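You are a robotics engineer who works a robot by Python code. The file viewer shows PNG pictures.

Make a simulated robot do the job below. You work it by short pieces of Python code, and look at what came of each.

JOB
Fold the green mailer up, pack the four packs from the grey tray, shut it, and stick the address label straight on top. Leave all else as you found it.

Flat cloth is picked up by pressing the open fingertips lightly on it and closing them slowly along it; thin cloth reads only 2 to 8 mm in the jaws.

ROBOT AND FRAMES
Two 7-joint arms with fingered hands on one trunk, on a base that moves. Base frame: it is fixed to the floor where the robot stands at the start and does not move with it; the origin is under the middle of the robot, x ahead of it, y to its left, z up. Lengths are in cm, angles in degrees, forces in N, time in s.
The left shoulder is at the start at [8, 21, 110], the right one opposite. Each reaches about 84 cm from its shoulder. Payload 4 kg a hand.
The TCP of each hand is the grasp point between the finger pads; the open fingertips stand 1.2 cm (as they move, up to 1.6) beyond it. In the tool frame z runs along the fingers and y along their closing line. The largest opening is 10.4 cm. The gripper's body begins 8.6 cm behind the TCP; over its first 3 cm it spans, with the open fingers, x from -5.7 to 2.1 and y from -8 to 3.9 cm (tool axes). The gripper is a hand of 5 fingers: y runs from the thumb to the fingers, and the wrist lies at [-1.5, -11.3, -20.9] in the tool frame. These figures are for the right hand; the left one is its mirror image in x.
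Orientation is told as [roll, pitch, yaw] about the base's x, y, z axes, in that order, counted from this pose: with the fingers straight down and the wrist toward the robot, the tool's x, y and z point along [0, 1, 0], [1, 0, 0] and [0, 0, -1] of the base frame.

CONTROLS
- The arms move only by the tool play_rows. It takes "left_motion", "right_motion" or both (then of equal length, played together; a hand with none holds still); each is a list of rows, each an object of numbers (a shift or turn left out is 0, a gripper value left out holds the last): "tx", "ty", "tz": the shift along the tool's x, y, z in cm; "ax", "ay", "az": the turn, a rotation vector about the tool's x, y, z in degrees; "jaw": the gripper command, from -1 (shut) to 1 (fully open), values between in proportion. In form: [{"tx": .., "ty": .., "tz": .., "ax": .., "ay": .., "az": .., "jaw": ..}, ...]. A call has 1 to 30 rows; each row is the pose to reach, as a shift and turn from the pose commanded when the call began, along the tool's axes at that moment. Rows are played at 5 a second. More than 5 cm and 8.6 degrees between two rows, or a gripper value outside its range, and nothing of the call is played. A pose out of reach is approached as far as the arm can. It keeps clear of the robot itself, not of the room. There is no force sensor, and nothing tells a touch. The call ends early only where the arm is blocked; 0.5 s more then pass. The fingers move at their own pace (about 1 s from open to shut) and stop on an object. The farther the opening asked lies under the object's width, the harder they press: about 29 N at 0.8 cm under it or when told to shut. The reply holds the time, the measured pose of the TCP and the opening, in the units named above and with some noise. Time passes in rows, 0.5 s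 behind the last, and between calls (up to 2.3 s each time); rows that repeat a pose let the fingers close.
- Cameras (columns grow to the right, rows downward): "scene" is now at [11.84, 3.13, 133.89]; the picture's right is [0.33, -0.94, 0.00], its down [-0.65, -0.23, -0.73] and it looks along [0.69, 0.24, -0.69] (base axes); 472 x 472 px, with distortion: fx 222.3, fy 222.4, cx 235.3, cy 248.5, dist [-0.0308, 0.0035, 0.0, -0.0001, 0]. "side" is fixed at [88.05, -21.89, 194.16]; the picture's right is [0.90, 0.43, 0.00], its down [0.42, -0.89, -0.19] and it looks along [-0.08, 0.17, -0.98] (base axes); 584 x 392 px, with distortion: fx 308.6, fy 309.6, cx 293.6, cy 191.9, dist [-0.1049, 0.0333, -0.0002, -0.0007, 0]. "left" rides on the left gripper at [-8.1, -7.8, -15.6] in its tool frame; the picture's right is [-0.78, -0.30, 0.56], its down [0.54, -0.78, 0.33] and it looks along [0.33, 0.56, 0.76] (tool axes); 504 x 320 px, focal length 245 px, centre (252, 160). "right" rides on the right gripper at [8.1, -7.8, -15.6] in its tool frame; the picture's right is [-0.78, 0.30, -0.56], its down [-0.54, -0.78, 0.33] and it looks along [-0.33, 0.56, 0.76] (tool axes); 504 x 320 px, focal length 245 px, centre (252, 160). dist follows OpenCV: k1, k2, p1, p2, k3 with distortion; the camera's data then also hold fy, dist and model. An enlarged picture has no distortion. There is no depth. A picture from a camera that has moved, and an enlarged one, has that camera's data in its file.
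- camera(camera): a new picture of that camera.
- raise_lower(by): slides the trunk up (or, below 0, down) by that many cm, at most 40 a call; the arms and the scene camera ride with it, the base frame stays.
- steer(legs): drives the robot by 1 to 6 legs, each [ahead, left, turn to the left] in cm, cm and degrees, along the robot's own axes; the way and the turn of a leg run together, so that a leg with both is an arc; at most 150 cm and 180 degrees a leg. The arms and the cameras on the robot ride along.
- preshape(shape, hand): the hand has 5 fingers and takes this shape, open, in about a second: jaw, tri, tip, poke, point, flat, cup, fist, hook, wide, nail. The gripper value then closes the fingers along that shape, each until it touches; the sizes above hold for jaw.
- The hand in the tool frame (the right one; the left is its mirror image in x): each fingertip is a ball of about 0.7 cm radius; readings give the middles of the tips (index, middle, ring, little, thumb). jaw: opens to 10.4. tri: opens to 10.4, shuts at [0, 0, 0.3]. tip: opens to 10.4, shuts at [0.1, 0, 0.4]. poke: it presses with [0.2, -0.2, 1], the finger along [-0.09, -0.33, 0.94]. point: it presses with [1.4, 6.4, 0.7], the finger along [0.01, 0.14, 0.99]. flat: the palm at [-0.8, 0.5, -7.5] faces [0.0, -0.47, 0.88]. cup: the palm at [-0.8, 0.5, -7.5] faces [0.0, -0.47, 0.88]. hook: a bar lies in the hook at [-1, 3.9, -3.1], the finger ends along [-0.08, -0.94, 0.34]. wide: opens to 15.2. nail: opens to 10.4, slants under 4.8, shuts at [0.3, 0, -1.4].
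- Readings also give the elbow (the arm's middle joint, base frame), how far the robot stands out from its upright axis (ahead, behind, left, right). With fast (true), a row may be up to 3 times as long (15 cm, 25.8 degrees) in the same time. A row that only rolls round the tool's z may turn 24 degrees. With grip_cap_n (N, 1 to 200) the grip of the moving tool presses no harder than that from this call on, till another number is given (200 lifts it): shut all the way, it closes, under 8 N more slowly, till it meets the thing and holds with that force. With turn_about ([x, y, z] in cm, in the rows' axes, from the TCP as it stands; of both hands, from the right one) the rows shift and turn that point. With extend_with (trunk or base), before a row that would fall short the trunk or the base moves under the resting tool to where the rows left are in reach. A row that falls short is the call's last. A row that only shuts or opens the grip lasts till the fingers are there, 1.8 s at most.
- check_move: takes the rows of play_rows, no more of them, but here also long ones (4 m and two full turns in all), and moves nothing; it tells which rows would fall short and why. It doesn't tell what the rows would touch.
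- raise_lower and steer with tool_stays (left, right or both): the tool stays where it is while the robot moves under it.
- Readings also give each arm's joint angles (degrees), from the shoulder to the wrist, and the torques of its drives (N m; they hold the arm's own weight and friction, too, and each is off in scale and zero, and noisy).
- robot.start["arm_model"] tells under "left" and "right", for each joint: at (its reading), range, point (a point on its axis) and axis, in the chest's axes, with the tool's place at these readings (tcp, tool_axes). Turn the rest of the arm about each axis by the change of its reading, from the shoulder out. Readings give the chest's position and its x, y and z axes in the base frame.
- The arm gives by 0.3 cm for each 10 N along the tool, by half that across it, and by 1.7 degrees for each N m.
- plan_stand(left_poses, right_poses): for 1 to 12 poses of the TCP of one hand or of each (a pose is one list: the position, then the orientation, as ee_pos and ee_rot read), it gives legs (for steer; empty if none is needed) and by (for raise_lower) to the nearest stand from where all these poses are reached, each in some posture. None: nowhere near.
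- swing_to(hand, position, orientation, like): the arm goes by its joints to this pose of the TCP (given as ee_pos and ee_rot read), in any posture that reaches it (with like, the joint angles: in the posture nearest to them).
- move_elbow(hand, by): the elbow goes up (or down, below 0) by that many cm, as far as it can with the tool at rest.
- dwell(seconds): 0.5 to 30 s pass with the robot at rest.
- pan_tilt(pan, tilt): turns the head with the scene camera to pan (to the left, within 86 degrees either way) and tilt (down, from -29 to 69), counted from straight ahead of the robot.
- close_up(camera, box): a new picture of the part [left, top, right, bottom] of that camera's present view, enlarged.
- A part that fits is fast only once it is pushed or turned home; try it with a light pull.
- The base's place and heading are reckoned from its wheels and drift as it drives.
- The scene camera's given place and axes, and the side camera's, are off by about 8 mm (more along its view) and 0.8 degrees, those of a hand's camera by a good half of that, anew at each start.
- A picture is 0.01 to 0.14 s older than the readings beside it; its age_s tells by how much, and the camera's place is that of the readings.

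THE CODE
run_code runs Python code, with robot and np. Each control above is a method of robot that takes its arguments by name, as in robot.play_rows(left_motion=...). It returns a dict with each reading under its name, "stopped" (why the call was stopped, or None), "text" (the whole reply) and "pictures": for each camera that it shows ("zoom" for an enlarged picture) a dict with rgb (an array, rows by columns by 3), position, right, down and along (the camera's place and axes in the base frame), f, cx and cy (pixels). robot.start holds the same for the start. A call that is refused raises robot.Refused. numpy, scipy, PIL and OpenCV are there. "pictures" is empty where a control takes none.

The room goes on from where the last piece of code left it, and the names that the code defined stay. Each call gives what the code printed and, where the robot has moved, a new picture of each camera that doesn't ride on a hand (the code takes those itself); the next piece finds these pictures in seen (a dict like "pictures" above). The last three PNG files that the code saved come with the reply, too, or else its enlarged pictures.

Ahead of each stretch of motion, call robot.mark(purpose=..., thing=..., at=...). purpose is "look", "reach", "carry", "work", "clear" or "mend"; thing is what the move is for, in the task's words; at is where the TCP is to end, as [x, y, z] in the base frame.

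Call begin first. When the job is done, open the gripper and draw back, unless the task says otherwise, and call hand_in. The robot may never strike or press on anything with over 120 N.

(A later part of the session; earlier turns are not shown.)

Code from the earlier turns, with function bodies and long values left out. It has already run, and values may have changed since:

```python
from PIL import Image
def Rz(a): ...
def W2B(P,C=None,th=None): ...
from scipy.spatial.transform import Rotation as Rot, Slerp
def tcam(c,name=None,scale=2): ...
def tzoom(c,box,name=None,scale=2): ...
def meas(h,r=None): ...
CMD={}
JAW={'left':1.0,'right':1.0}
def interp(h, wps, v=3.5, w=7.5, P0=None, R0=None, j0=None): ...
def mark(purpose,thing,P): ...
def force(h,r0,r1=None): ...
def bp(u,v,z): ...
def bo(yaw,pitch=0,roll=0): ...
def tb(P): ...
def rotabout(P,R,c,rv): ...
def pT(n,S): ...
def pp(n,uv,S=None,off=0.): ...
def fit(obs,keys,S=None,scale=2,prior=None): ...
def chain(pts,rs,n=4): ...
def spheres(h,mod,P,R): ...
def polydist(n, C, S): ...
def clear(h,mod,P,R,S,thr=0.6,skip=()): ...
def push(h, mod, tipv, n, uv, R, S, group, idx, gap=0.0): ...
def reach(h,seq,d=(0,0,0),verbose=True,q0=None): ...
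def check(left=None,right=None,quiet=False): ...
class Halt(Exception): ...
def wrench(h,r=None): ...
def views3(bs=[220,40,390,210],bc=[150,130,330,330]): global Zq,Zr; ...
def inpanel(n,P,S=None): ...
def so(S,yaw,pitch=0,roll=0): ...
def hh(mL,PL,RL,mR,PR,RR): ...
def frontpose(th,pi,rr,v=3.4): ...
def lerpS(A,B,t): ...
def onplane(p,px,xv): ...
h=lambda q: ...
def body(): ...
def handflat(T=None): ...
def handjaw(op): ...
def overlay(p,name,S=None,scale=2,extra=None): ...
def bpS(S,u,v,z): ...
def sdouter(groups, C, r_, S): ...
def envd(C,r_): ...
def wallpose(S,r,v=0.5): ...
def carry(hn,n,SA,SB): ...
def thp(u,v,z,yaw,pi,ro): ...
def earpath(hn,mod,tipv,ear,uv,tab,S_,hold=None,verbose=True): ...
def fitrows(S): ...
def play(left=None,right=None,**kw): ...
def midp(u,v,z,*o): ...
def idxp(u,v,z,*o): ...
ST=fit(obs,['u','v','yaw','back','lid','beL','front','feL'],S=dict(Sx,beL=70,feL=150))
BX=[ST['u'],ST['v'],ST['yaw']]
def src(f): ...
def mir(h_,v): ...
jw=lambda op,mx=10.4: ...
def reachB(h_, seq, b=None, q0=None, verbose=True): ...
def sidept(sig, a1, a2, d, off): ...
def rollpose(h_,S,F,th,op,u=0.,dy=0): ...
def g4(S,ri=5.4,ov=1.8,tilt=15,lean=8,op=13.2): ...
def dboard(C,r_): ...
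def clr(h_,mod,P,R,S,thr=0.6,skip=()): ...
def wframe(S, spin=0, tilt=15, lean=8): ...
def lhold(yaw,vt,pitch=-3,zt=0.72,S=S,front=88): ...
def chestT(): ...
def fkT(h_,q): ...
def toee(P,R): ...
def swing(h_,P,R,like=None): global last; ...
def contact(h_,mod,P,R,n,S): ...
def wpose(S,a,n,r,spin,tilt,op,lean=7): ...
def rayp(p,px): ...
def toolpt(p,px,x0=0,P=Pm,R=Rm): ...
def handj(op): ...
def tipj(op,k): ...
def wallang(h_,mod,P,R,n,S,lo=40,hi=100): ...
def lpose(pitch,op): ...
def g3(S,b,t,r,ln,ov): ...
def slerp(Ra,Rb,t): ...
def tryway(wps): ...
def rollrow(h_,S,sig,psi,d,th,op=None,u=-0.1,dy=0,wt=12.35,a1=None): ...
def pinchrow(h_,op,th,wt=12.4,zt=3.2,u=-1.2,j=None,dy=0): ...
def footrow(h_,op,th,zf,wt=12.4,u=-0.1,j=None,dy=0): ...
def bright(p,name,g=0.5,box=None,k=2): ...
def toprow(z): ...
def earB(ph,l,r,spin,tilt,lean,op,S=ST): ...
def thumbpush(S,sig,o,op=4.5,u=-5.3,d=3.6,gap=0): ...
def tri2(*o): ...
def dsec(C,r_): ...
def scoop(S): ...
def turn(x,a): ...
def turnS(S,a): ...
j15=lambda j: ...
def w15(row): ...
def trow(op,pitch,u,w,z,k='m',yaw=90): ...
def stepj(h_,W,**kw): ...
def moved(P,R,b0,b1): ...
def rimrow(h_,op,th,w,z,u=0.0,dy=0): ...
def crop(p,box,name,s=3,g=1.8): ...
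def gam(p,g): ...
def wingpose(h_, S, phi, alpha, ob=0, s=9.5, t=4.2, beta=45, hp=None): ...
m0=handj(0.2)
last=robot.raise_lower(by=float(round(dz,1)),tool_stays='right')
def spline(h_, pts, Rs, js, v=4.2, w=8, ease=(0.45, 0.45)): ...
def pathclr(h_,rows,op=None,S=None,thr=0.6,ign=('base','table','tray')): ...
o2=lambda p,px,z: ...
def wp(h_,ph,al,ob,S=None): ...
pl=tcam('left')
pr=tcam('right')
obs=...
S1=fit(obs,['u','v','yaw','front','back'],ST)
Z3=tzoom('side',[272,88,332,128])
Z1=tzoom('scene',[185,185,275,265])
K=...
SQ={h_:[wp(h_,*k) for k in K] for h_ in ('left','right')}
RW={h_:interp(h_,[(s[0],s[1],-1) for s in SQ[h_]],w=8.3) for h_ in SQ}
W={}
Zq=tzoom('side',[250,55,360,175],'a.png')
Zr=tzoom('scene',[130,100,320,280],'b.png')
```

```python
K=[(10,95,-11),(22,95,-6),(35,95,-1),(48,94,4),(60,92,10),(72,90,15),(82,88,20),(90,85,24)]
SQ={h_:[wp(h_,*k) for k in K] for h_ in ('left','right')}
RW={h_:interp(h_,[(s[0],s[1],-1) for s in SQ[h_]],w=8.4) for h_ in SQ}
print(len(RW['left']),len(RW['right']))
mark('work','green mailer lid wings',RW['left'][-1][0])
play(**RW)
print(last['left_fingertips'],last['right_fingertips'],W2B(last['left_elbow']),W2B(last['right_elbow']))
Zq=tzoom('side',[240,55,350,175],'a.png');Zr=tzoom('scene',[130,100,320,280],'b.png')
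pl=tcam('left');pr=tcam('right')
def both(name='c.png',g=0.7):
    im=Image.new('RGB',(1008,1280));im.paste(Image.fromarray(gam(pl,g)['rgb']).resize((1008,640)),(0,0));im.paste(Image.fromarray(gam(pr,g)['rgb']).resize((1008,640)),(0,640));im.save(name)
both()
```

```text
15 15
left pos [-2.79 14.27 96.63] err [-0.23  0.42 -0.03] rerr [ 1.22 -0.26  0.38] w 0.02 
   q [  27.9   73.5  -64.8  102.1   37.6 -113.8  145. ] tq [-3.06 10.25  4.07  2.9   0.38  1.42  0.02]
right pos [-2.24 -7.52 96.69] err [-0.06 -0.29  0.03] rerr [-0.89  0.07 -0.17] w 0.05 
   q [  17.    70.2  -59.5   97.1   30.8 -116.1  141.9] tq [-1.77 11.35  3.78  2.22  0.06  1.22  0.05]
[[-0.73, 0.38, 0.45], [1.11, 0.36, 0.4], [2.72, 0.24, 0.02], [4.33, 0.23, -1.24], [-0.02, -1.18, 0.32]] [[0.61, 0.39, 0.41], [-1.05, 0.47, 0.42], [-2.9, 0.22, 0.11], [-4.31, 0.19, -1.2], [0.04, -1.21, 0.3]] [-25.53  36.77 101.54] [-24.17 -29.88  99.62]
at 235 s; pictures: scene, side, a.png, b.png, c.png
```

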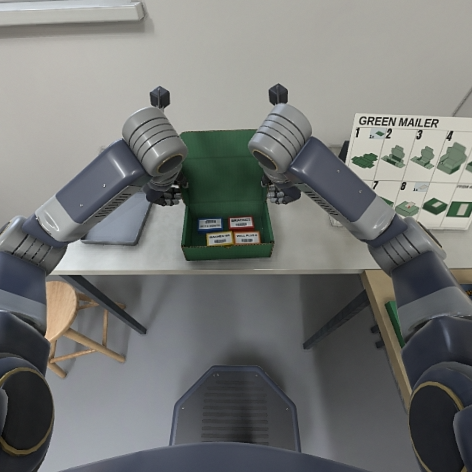

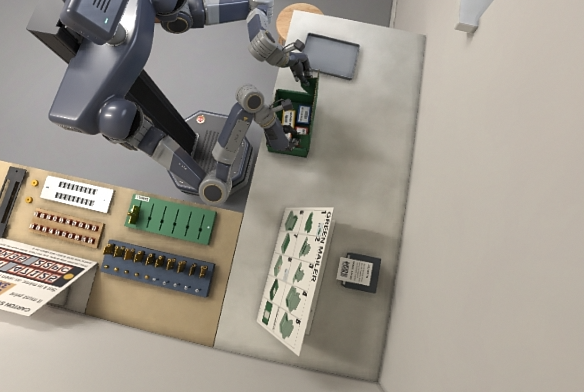

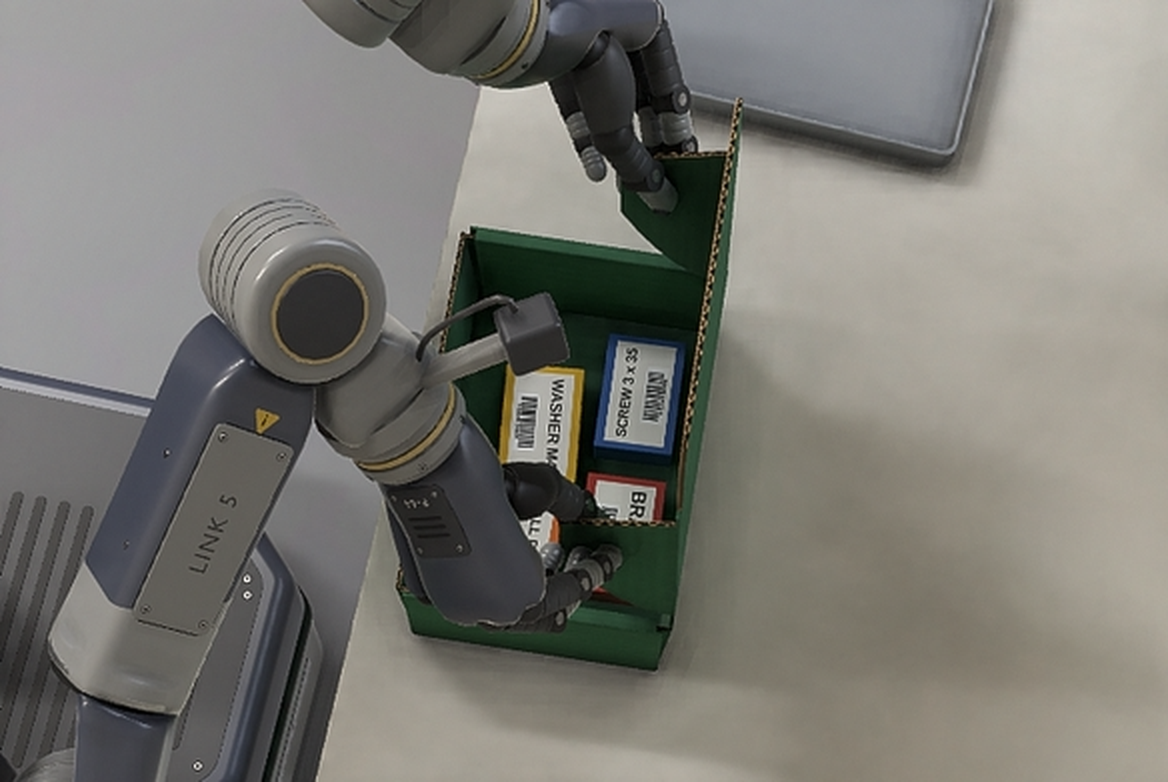

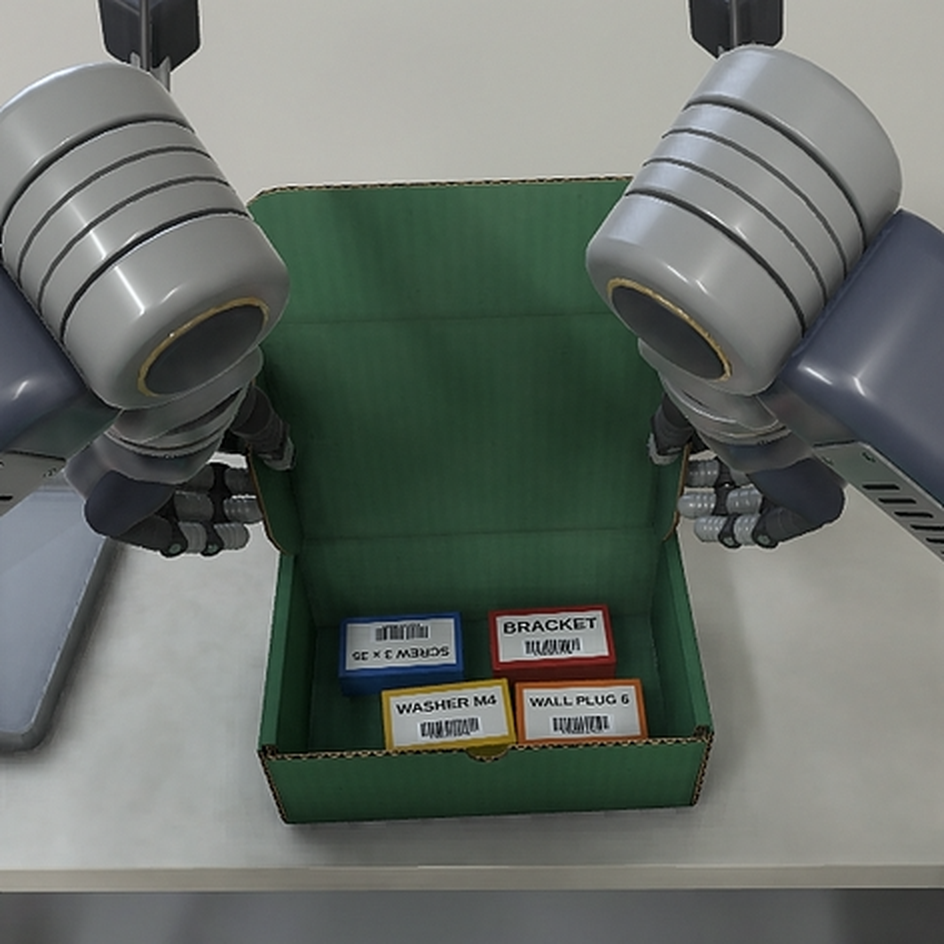

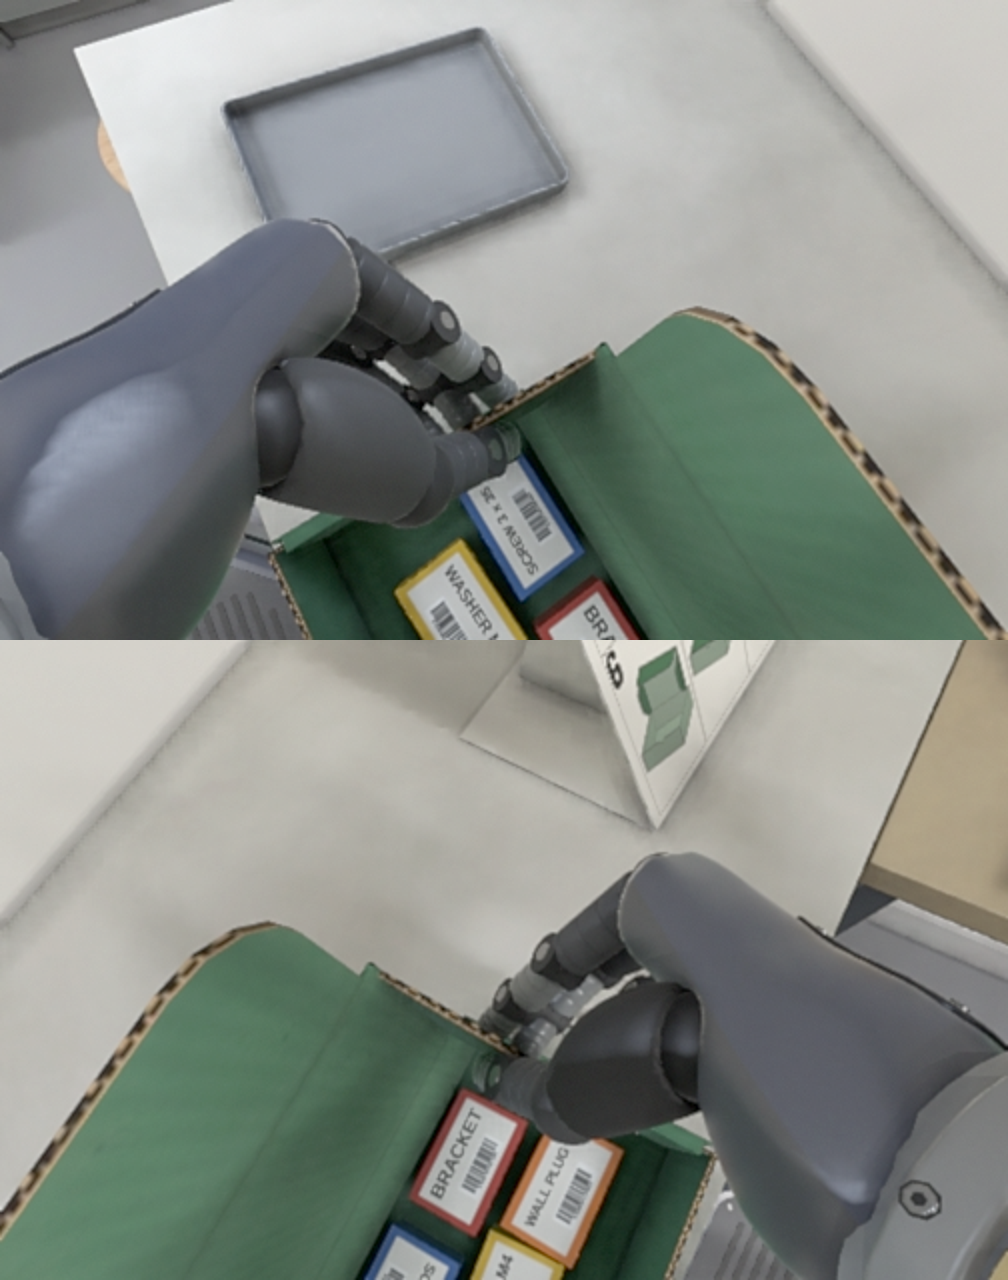

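```python
obs=[(Zr,(261,751),'front',(-14.45,11.2)),(Zr,(710,737),'front',(-14.45,-11.2)),(Zr,(696,803),'base',(-7.4,-11.45)),(Zr,(286,823),'base',(-7.4,11.45)),
(Zq,(465,236),'front',(-14.45,11.2)),(Zq,(412,631),'base',(-7.4,-11.45)),(Zq,(657,669),'base',(7.35,-11.45)),(Zq,(727,154),'wingL',(28,10.4)),(Zq,(621,208),'wingL',(20.6,16.5)),(Zq,(676,523),'wingR',(28,-10.4)),
(pl,(603,343),'lid',(28.65,10.4)),(pl,(472,427),'wingL',(25.8,16.5)),(pr,(371,323),'lid',(28.65,-10.4)),(pr,(528,418),'wingR',(25.8,-16.5)),(Zr,(246,452),'wingL',(25.8,16.5)),(Zr,(688,446),'wingR',(25.8,-16.5))]
S1=fit(obs,['u','v','yaw','front','back','lid','wingL','wingR'],dict(ST,wingL=85,wingR=85,lid=8))
overlay(Zr,'b.png',S1);overlay(Zq,'a.png',S1)
for h_ in ('left','right'):
    Pm,Rm=meas(h_);k='wingL' if h_=='left' else 'wingR'
    print(h_,[inpanel(k,Pm+Rm@t,S1).round(2) for t in last[h_+'_fingertips']])
```

```text
{'u': -6.1, 'v': 2.88, 'yaw': 2.24, 'front': 86.64, 'back': 74.88, 'lid': 20.47, 'wingL': 83.84, 'wingR': 90.4} res [  0.7   1.8  -9.8   1.6  -8.4   2.6  -2.7  -3.8   2.9  -7.3   2.1  -4.   -3.5  -2.8  19.3   2.4  21.6   1.8   7.7   2.8   8.9  17.4 -31.3  19.6
  -8.6  -6.6   0.8  -2.3  -5.1   6.3  -3.3   0.6]
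left [array([24.33, 14.07, -0.61]), array([23.52, 15.72, -0.48]), array([23.11, 17.32, -0.38]), array([23.39, 19.32, -0.7 ]), array([24.64, 14.92,  0.85])]
right [array([ 24.39, -14.41,  -0.39]), array([ 23.58, -15.86,  -0.45]), array([ 23.07, -17.67,  -0.33]), array([ 23.49, -19.49,  -0.8 ]), array([ 24.76, -15.24,   1.05])]
at 235 s; pictures: b.png, a.png
```

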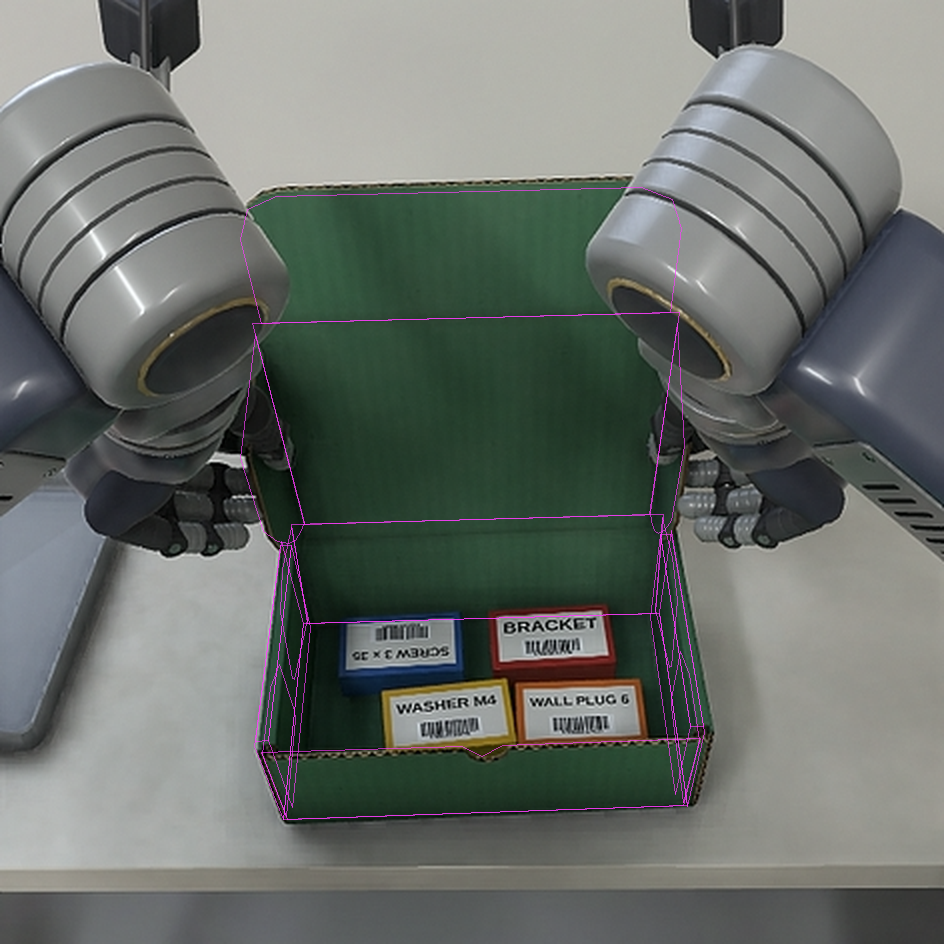

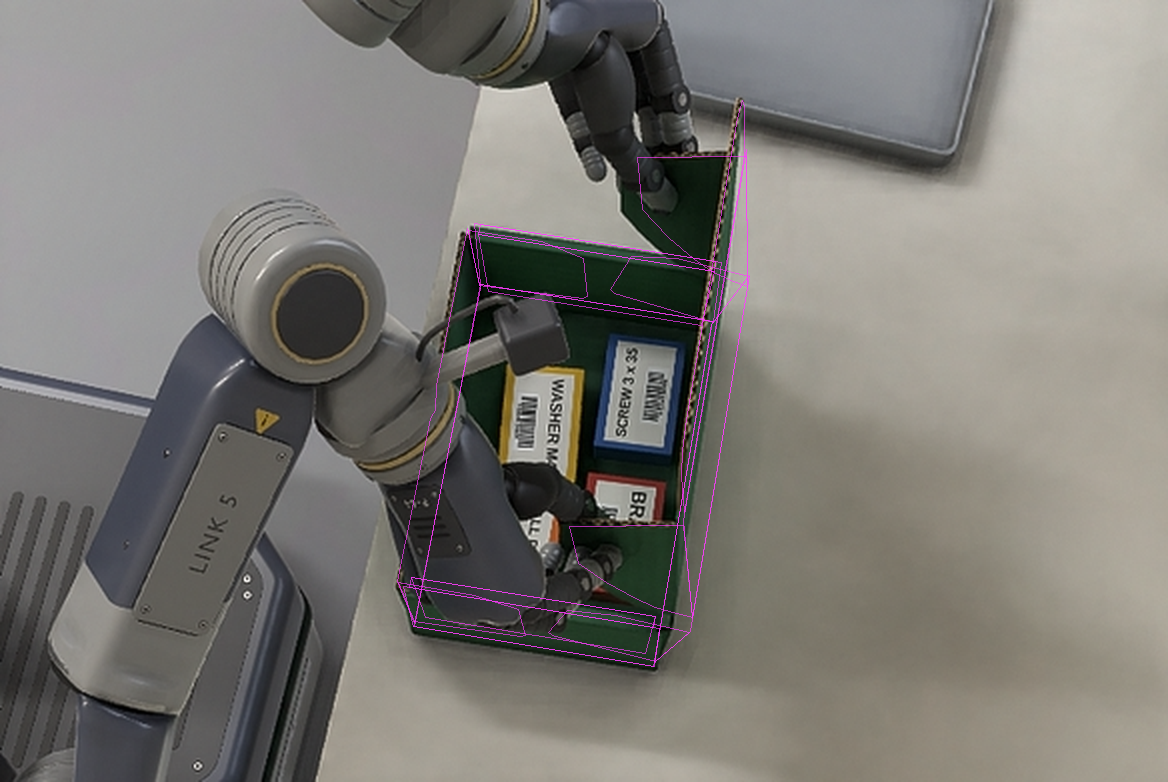

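```python
Z1=tzoom('scene',[160,170,300,270],'a.png')
Z2=tzoom('side',[275,60,335,110],'b.png')
Z3=tzoom('side',[262,112,322,162],'c.png')
```

```text
at 235 s; pictures: a.png, b.png, c.png
```

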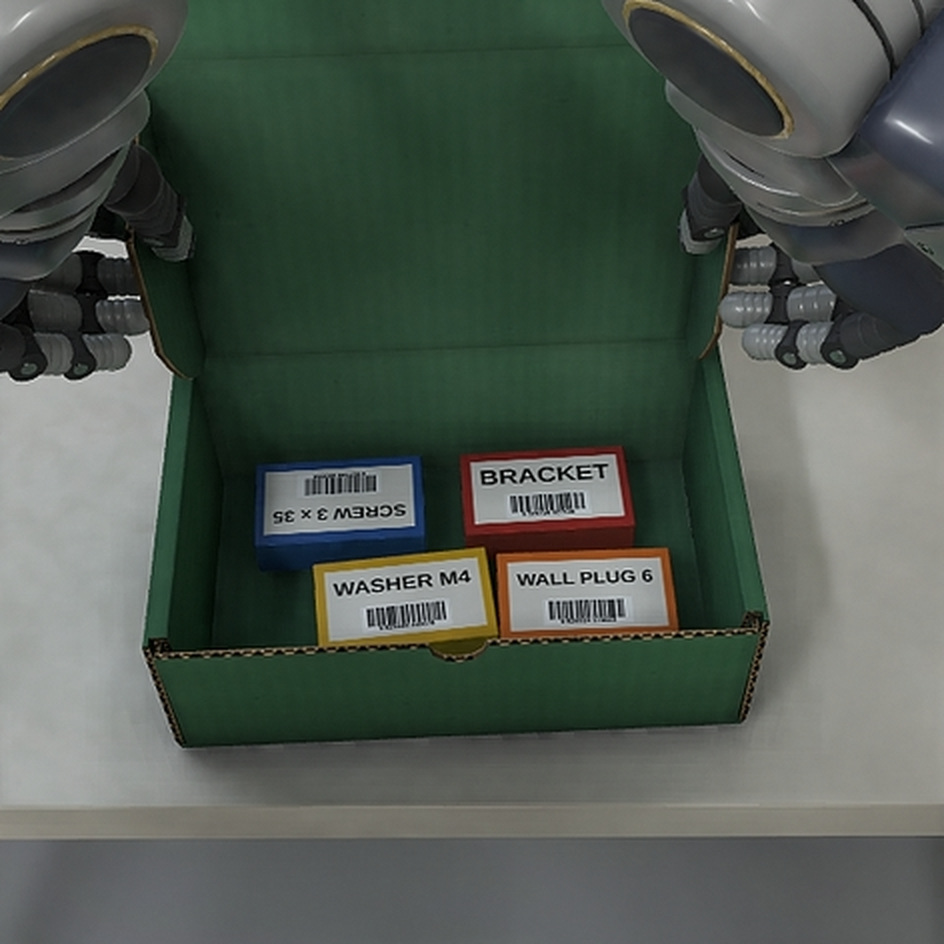

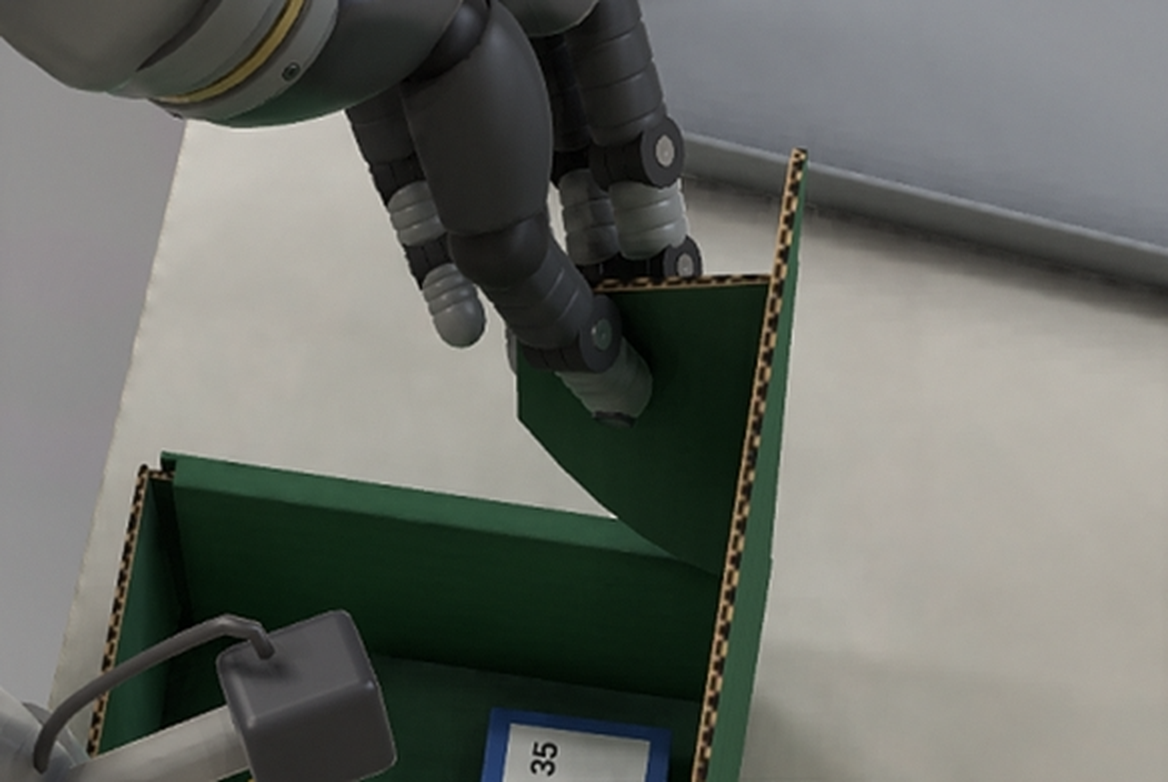

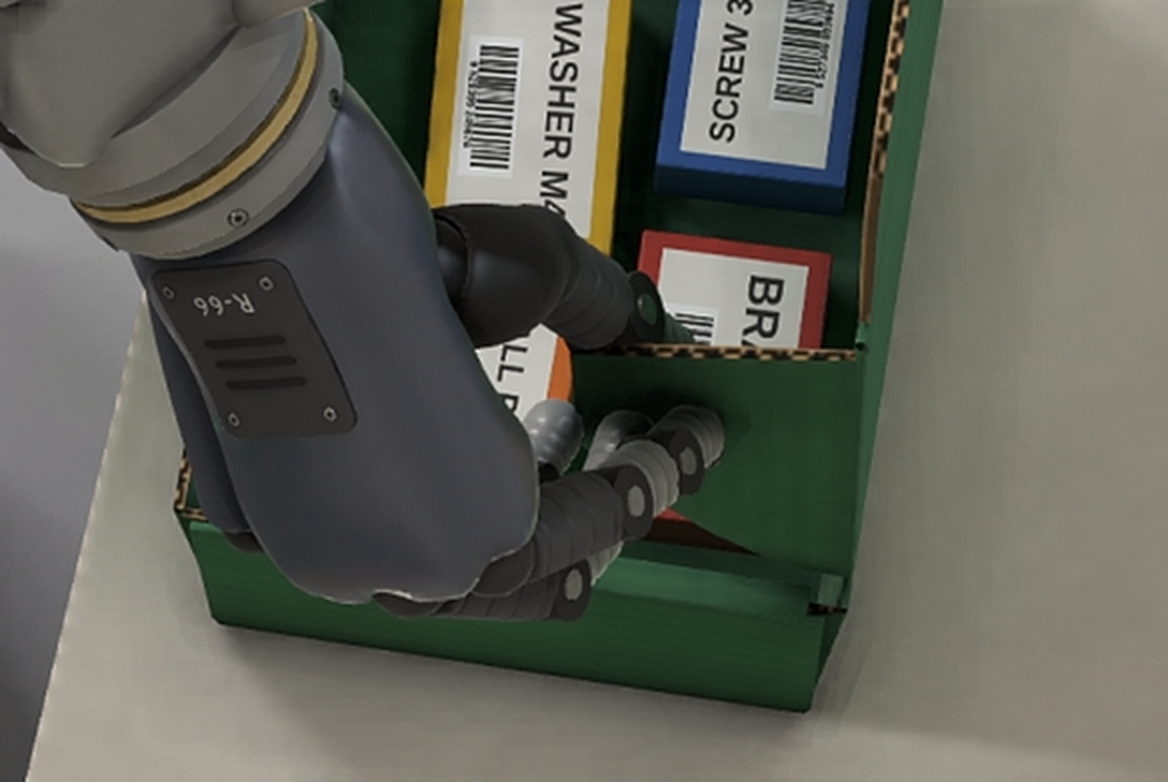

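```python
obs=[(Z1,(148,657),'front',(-14.45,11.2)),(Z1,(763,629),'front',(-14.45,-11.2)),(Z1,(744,721),'base',(-7.4,-11.45)),(Z1,(181,746),'base',(-7.4,11.45)),
(Z2,(145,469),'front',(-14.45,11.2)),(Z2,(519,418),'wingL',(20.6,16.5)),(Z3,(214,619),'base',(-7.4,-11.45)),(Z3,(808,709),'base',(7.35,-11.45)),(Z3,(180,510),'front',(-14.45,-11.2)),(Z3,(858,354),'wingR',(28,-10.4)),(Z3,(843,610),'back',(14.35,-11.2)),(Z3,(570,349),'wingR',(25.8,-16.5)),
(Z1,(205,360),'lid',(14.35,10.4)),(Z1,(686,341),'lid',(14.35,-10.4)),(Z1,(226,475),'base',(7.35,10.7)),(Z1,(129,228),'wingL',(25.8,16.5)),(Z1,(733,226),'wingR',(25.8,-16.5)),(Z2,(800,152),'tuck',(35.1,8.4)),
(pl,(603,343),'lid',(28.65,10.4)),(pl,(472,427),'wingL',(25.8,16.5)),(pr,(371,323),'lid',(28.65,-10.4))]
S1=fit(obs,['u','v','yaw','front','back','lid','wingL','wingR','z','tilt','roll'],dict(ST,wingL=85,wingR=85,lid=8))
overlay(Z1,'b.png',S1);overlay(Zq,'a.png',S1)
for h_ in ('left','right'):
    Pm,Rm=meas(h_);k='wingL' if h_=='left' else 'wingR'
    print(h_,[inpanel(k,Pm+Rm@t,S1).round(2) for t in last[h_+'_fingertips']])
```

```text
{'u': -6.02, 'v': 2.64, 'yaw': 2.2, 'front': 86.19, 'back': 84.19, 'lid': 6.82, 'wingL': 87.29, 'wingR': 89.06, 'z': 80.04, 'tilt': 0.7, 'roll': -0.95} res [  5.5   0.6  -9.5   3.8  -5.7   0.4   4.5  -1.7   8.2   1.9  15.8  -3.7   4.9  -4.3  -5.9  -0.5  -5.2  -9.7   5.   -8.8  -0.2  -1.8   5.1  -1.
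   3.   -5.6   1.6  -6.1   2.2  -1.   -4.5  16.2   2.4  -6.4   8.8  14.8   1.6  17.9 -38.9  34.1  -8.5  -3.9]
left [array([24.1 , 13.53, -0.83]), array([23.18, 15.13, -0.81]), array([22.68, 16.71, -0.82]), array([22.84, 18.7 , -1.25]), array([24.32, 14.48,  0.59])]
right [array([ 23.76, -13.91,  -0.33]), array([ 22.86, -15.31,  -0.34]), array([ 22.23, -17.09,  -0.17]), array([ 22.54, -18.94,  -0.6 ]), array([ 24.11, -14.73,   1.12])]
at 235 s; pictures: b.png, a.png
```

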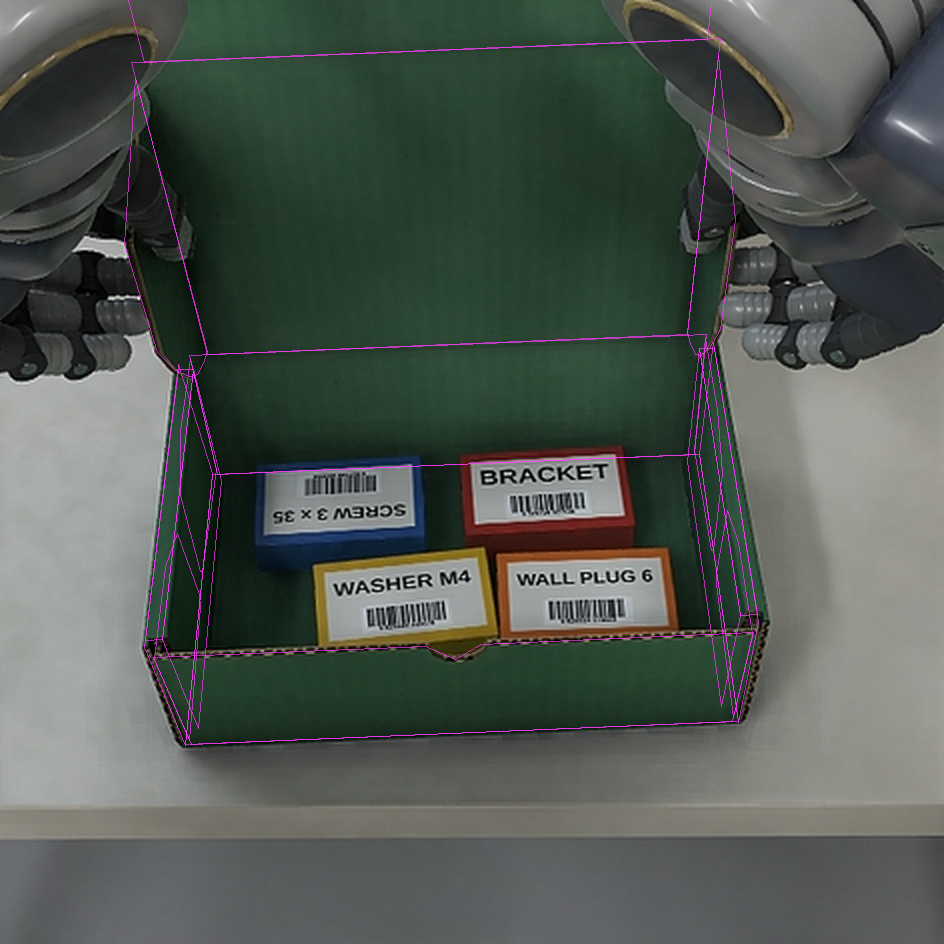

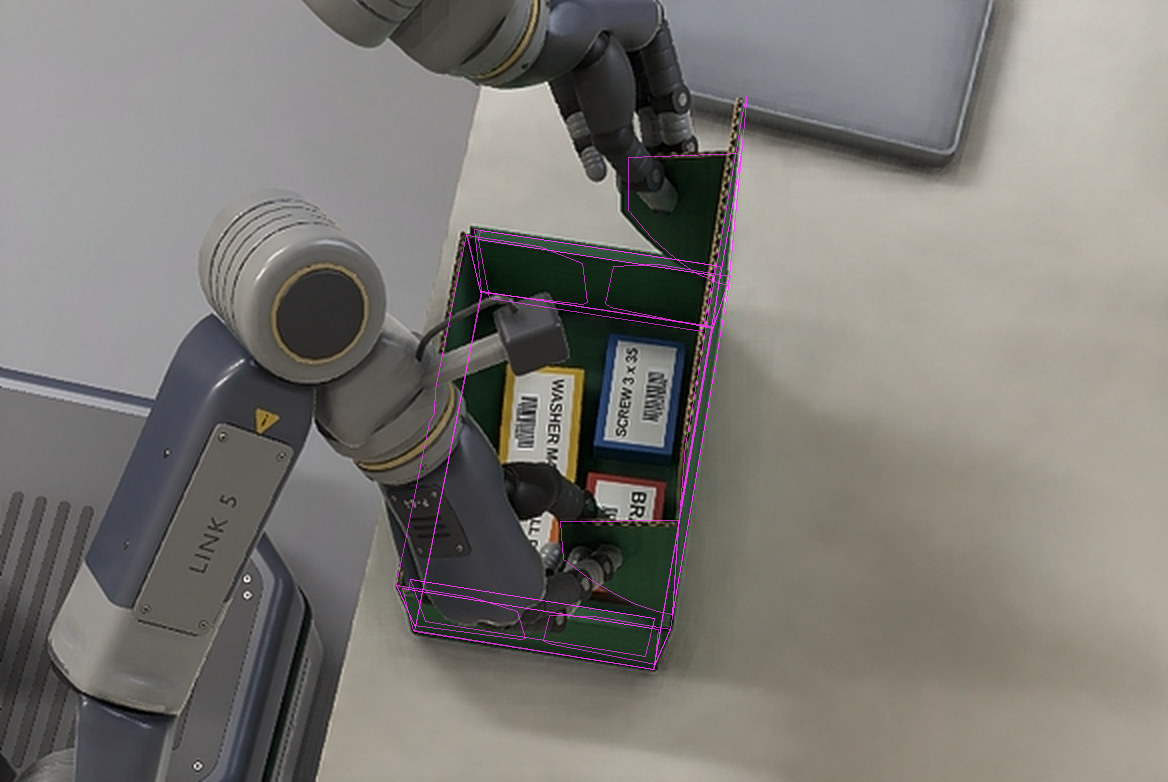

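```python
ST.update(u=-6.05,v=2.75,yaw=2.2,front=86.3,back=84.5,lid=6.8,wingL=87.5,wingR=89,z=80.2,tilt=0,roll=0);BX[:]=[ST['u'],ST['v'],ST['yaw']];A=Rz(np.radians(BX[2]))
hinge=pp('lid',(14.35,0),ST)[0];ax=A@[0,-1,0]
al0=180-ST['back']-ST['lid'];print(al0,hinge)
def lower(h_,d,dr,inw):
    P,R=CMD[h_];sg=1 if h_=='left' else -1
    Q=Rot.from_rotvec(ax*np.radians(d)).as_matrix();Q2=Rot.from_rotvec(ax*np.radians(dr)).as_matrix()
    return (hinge+Q@(P-hinge)+A@[0,-sg*inw,0],Q2@R,-1)
D=[(2,1.5,0.3),(8,6,0.35),(14,11,0.35),(20,15.5,0.35),(26,20,0.35),(32,24.5,0.35),(36,27.5,0.35),(39,29.5,0.35)]
RW={h_:[lower(h_,*d) for d in D] for h_ in ('left','right')}
for d,a,b in zip(D,RW['left'],RW['right']):
    S2=dict(ST,lid=ST['lid']+d[0],wingL=92,wingR=92)
    print(b[0].round(1),hh(m0,a[0],a[1],m0,b[0],b[1]),clr('right',m0,b[0],b[1],S2,0.9),clr('left',m0,a[0],a[1],S2,0.9))
print(check(**RW))
```

```text
88.7 [ 1.97  3.06 87.17]
[-2.5 -6.9 96.5] 7.24 {'wingR': (-0.67, 38)} {'wingL': (-0.38, 93)}
[-3.5 -6.9 95.9] 7.14 {'wingR': (-0.72, 38)} {'wingL': (-0.33, 93)}
[-4.4 -7.  95.3] 7.14 {'wingR': (-0.72, 38)} {'wingL': (-0.33, 93)}
[-5.2 -7.  94.5] 7.14 {'wingR': (-0.72, 38)} {'wingL': (-0.33, 93)}
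[-5.9 -7.  93.7] 7.14 {'wingR': (-0.72, 38)} {'wingL': (-0.33, 93)}
[-6.5 -7.1 92.8] 7.14 {'wingR': (-0.72, 38)} {'wingL': (-0.33, 93)}
[-6.9 -7.1 92.2] 7.14 {'wingR': (-0.72, 38), 'sideR': (0.71, 77), 'rimR': (0.68, 77), 'inR': (0.72, 77)} {'wingL': (-0.33, 93)}
[-7.2 -7.1 91.7] 7.14 {'feR': (0.33, 77), 'wingR': (-0.72, 38), 'sideR': (0.14, 77), 'rimR': (0.1, 77), 'inR': (0.17, 77)} {'wingL': (-0.33, 93), 'sideL': (0.52, 77), 'rimL': (0.52, 77), 'inL': (0.89, 77)}
True
at 235 s; pictures: scene, side
```

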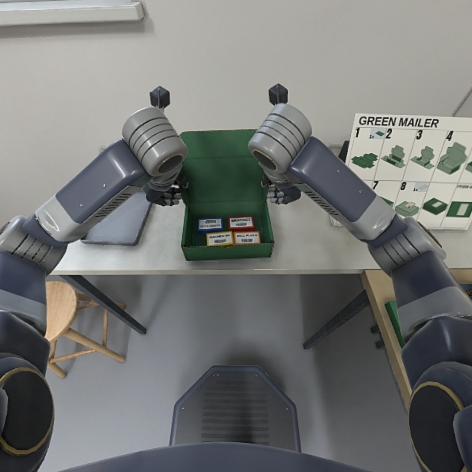

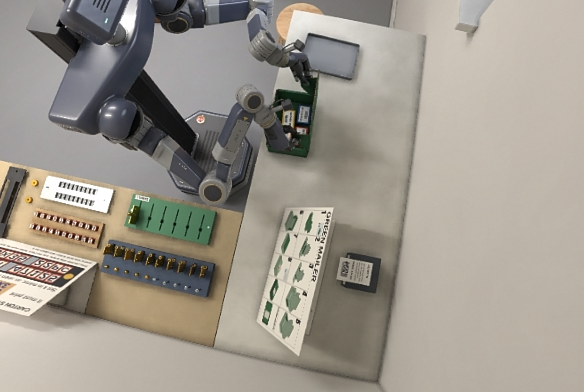

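```python
mark('work','green mailer lid',RW['left'][-1][0])
r0=last
play(left=RW['left'][:5],right=RW['right'][:5])
print(force('left',r0),force('right',r0))
Zq=tzoom('side',[240,55,350,175],'a.png');Zr=tzoom('scene',[150,150,310,290],'b.png')
pl=tcam('left');pr=tcam('right');both()
```

```text
left pos [-6.34 13.88 94.04] err [-0.05  0.53  0.14] rerr [ 1.09 -0.85  1.14] w 0.0 
   q [  35.8   62.   -84.3  120.6    9.2 -107.7  158.6] tq [-2.93  6.19  1.98  2.37  0.71  1.78 -0.31]
right pos [-5.94 -7.21 93.82] err [-0.04 -0.19  0.11] rerr [-0.19 -0.18 -1.05] w 0.19 
   q [  26.1   58.2  -79.1  116.1    6.1 -108.3  156.1] tq [-2.86  7.    2.32  3.78  0.62  1.41 -0.28]
[0.95 0.78 7.86] [ 8.09 -1.04  4.11]
at 236 s; pictures: scene, side, a.png, b.png, c.png
```

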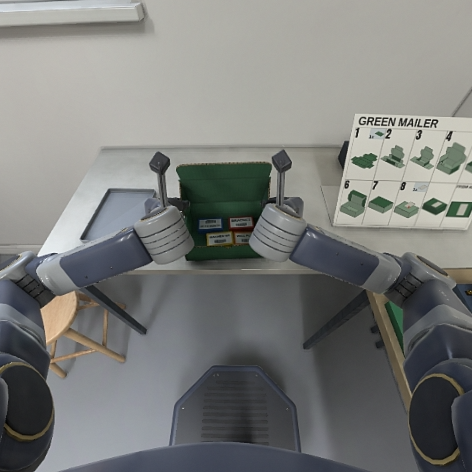

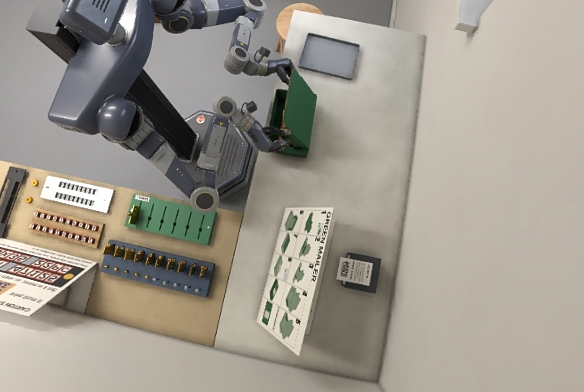

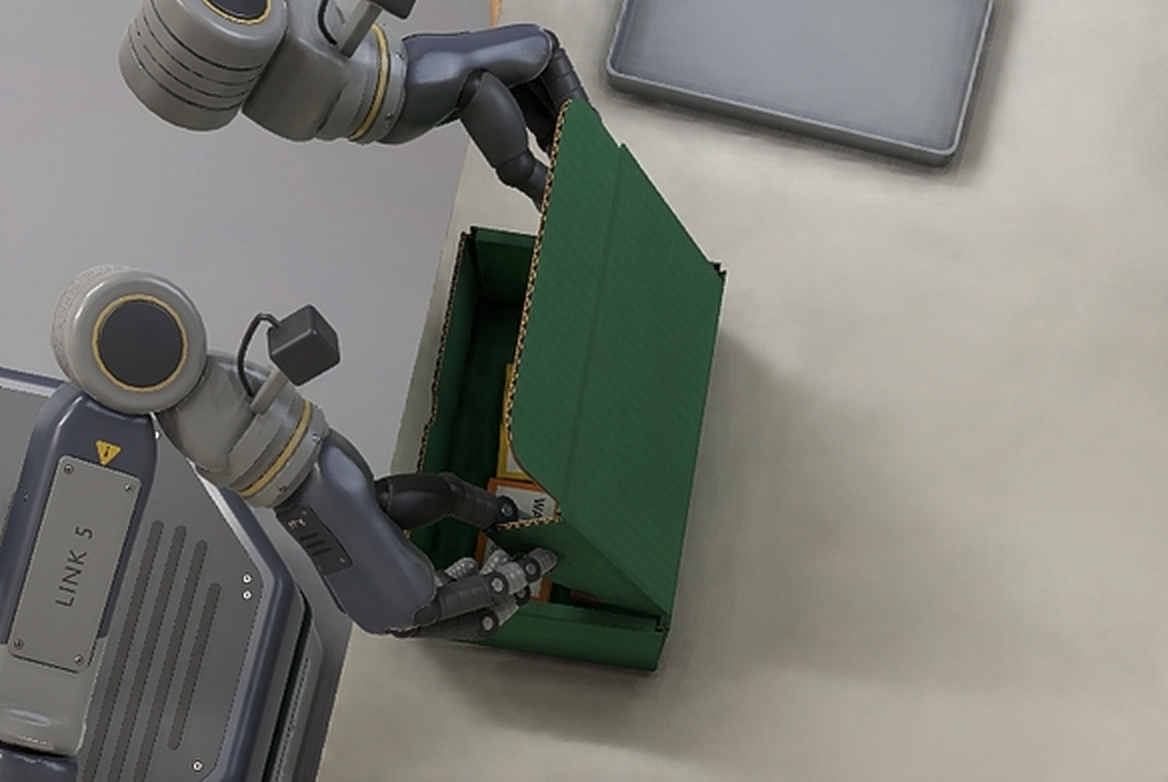

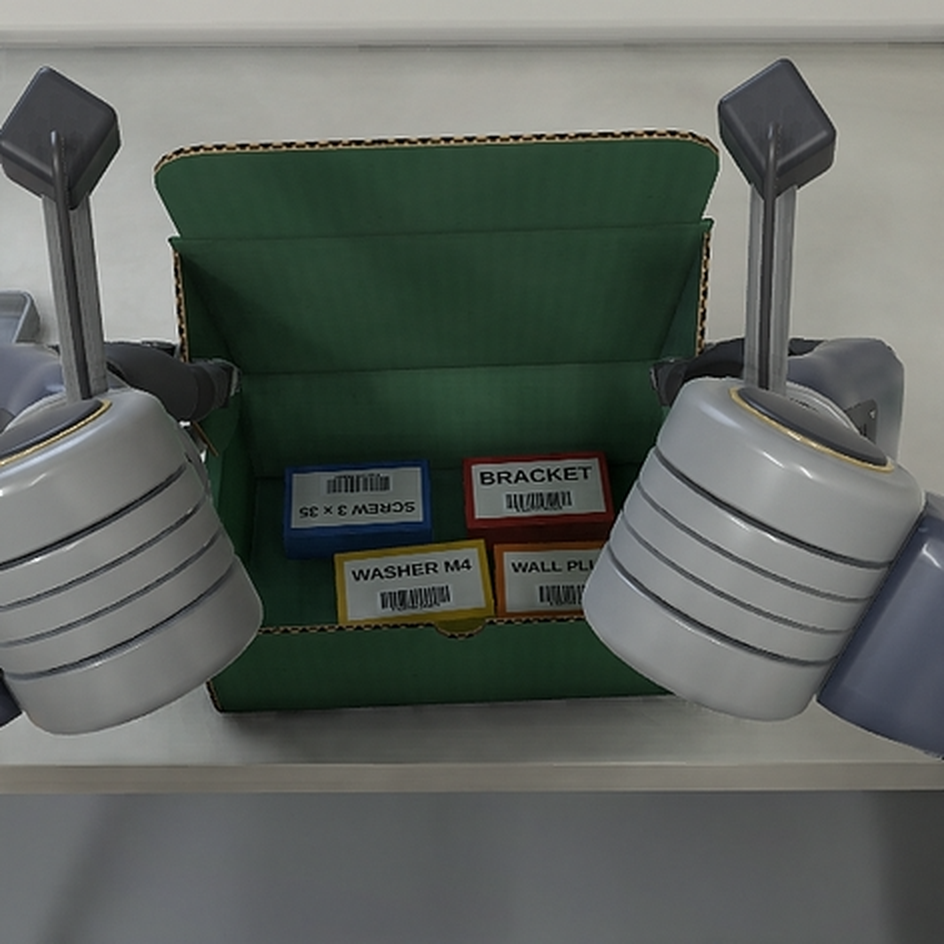

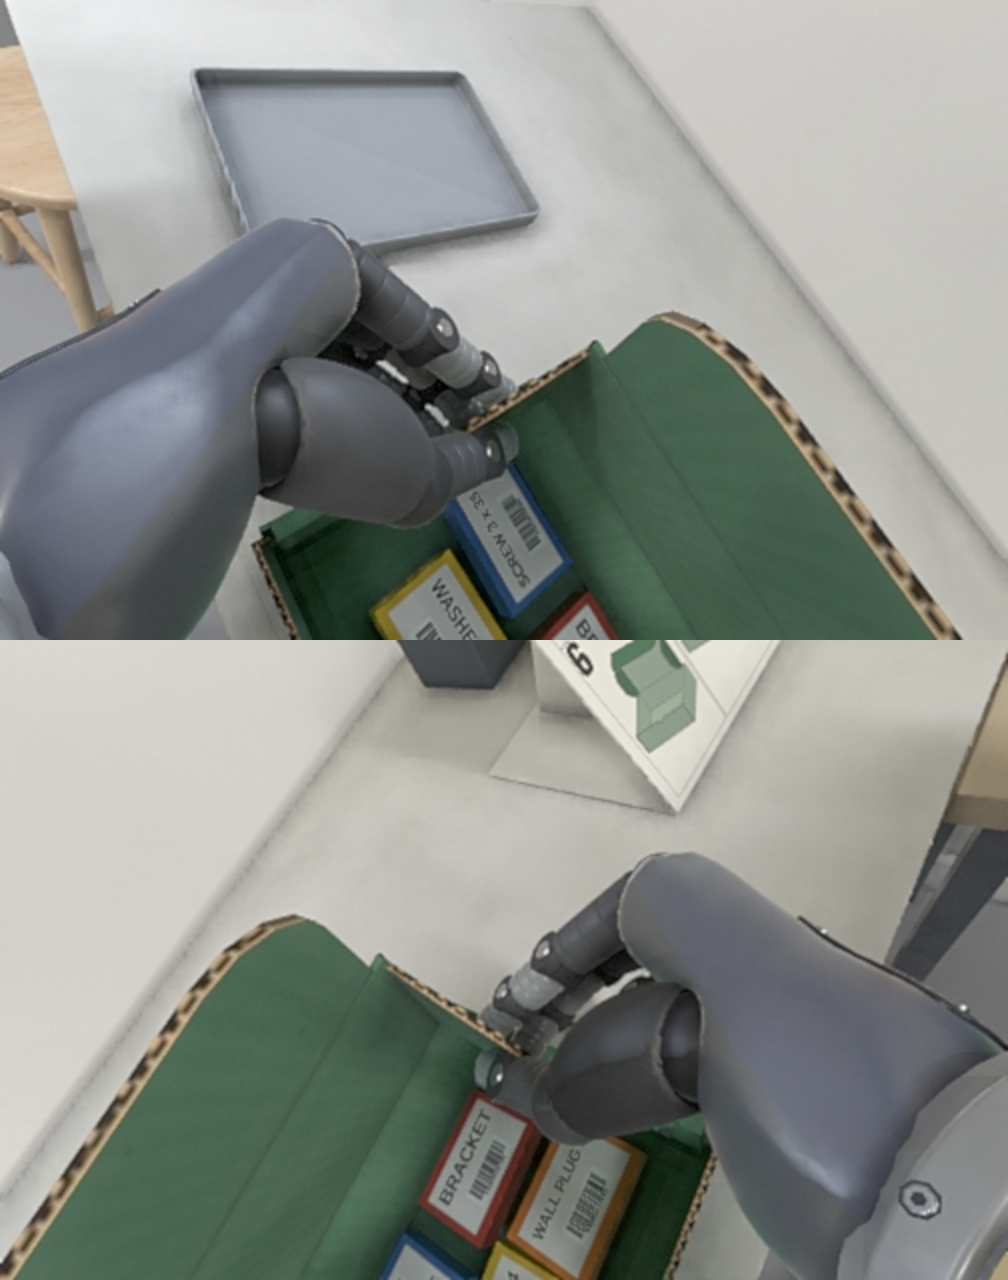

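```python
Z1=tzoom('scene',[160,180,240,260]);bright(Z1,'a.png',0.6)
Z3=tzoom('side',[268,120,322,160]);bright(Z3,'b.png',0.6)
```

```text
at 236 s; pictures: a.png, b.png
```

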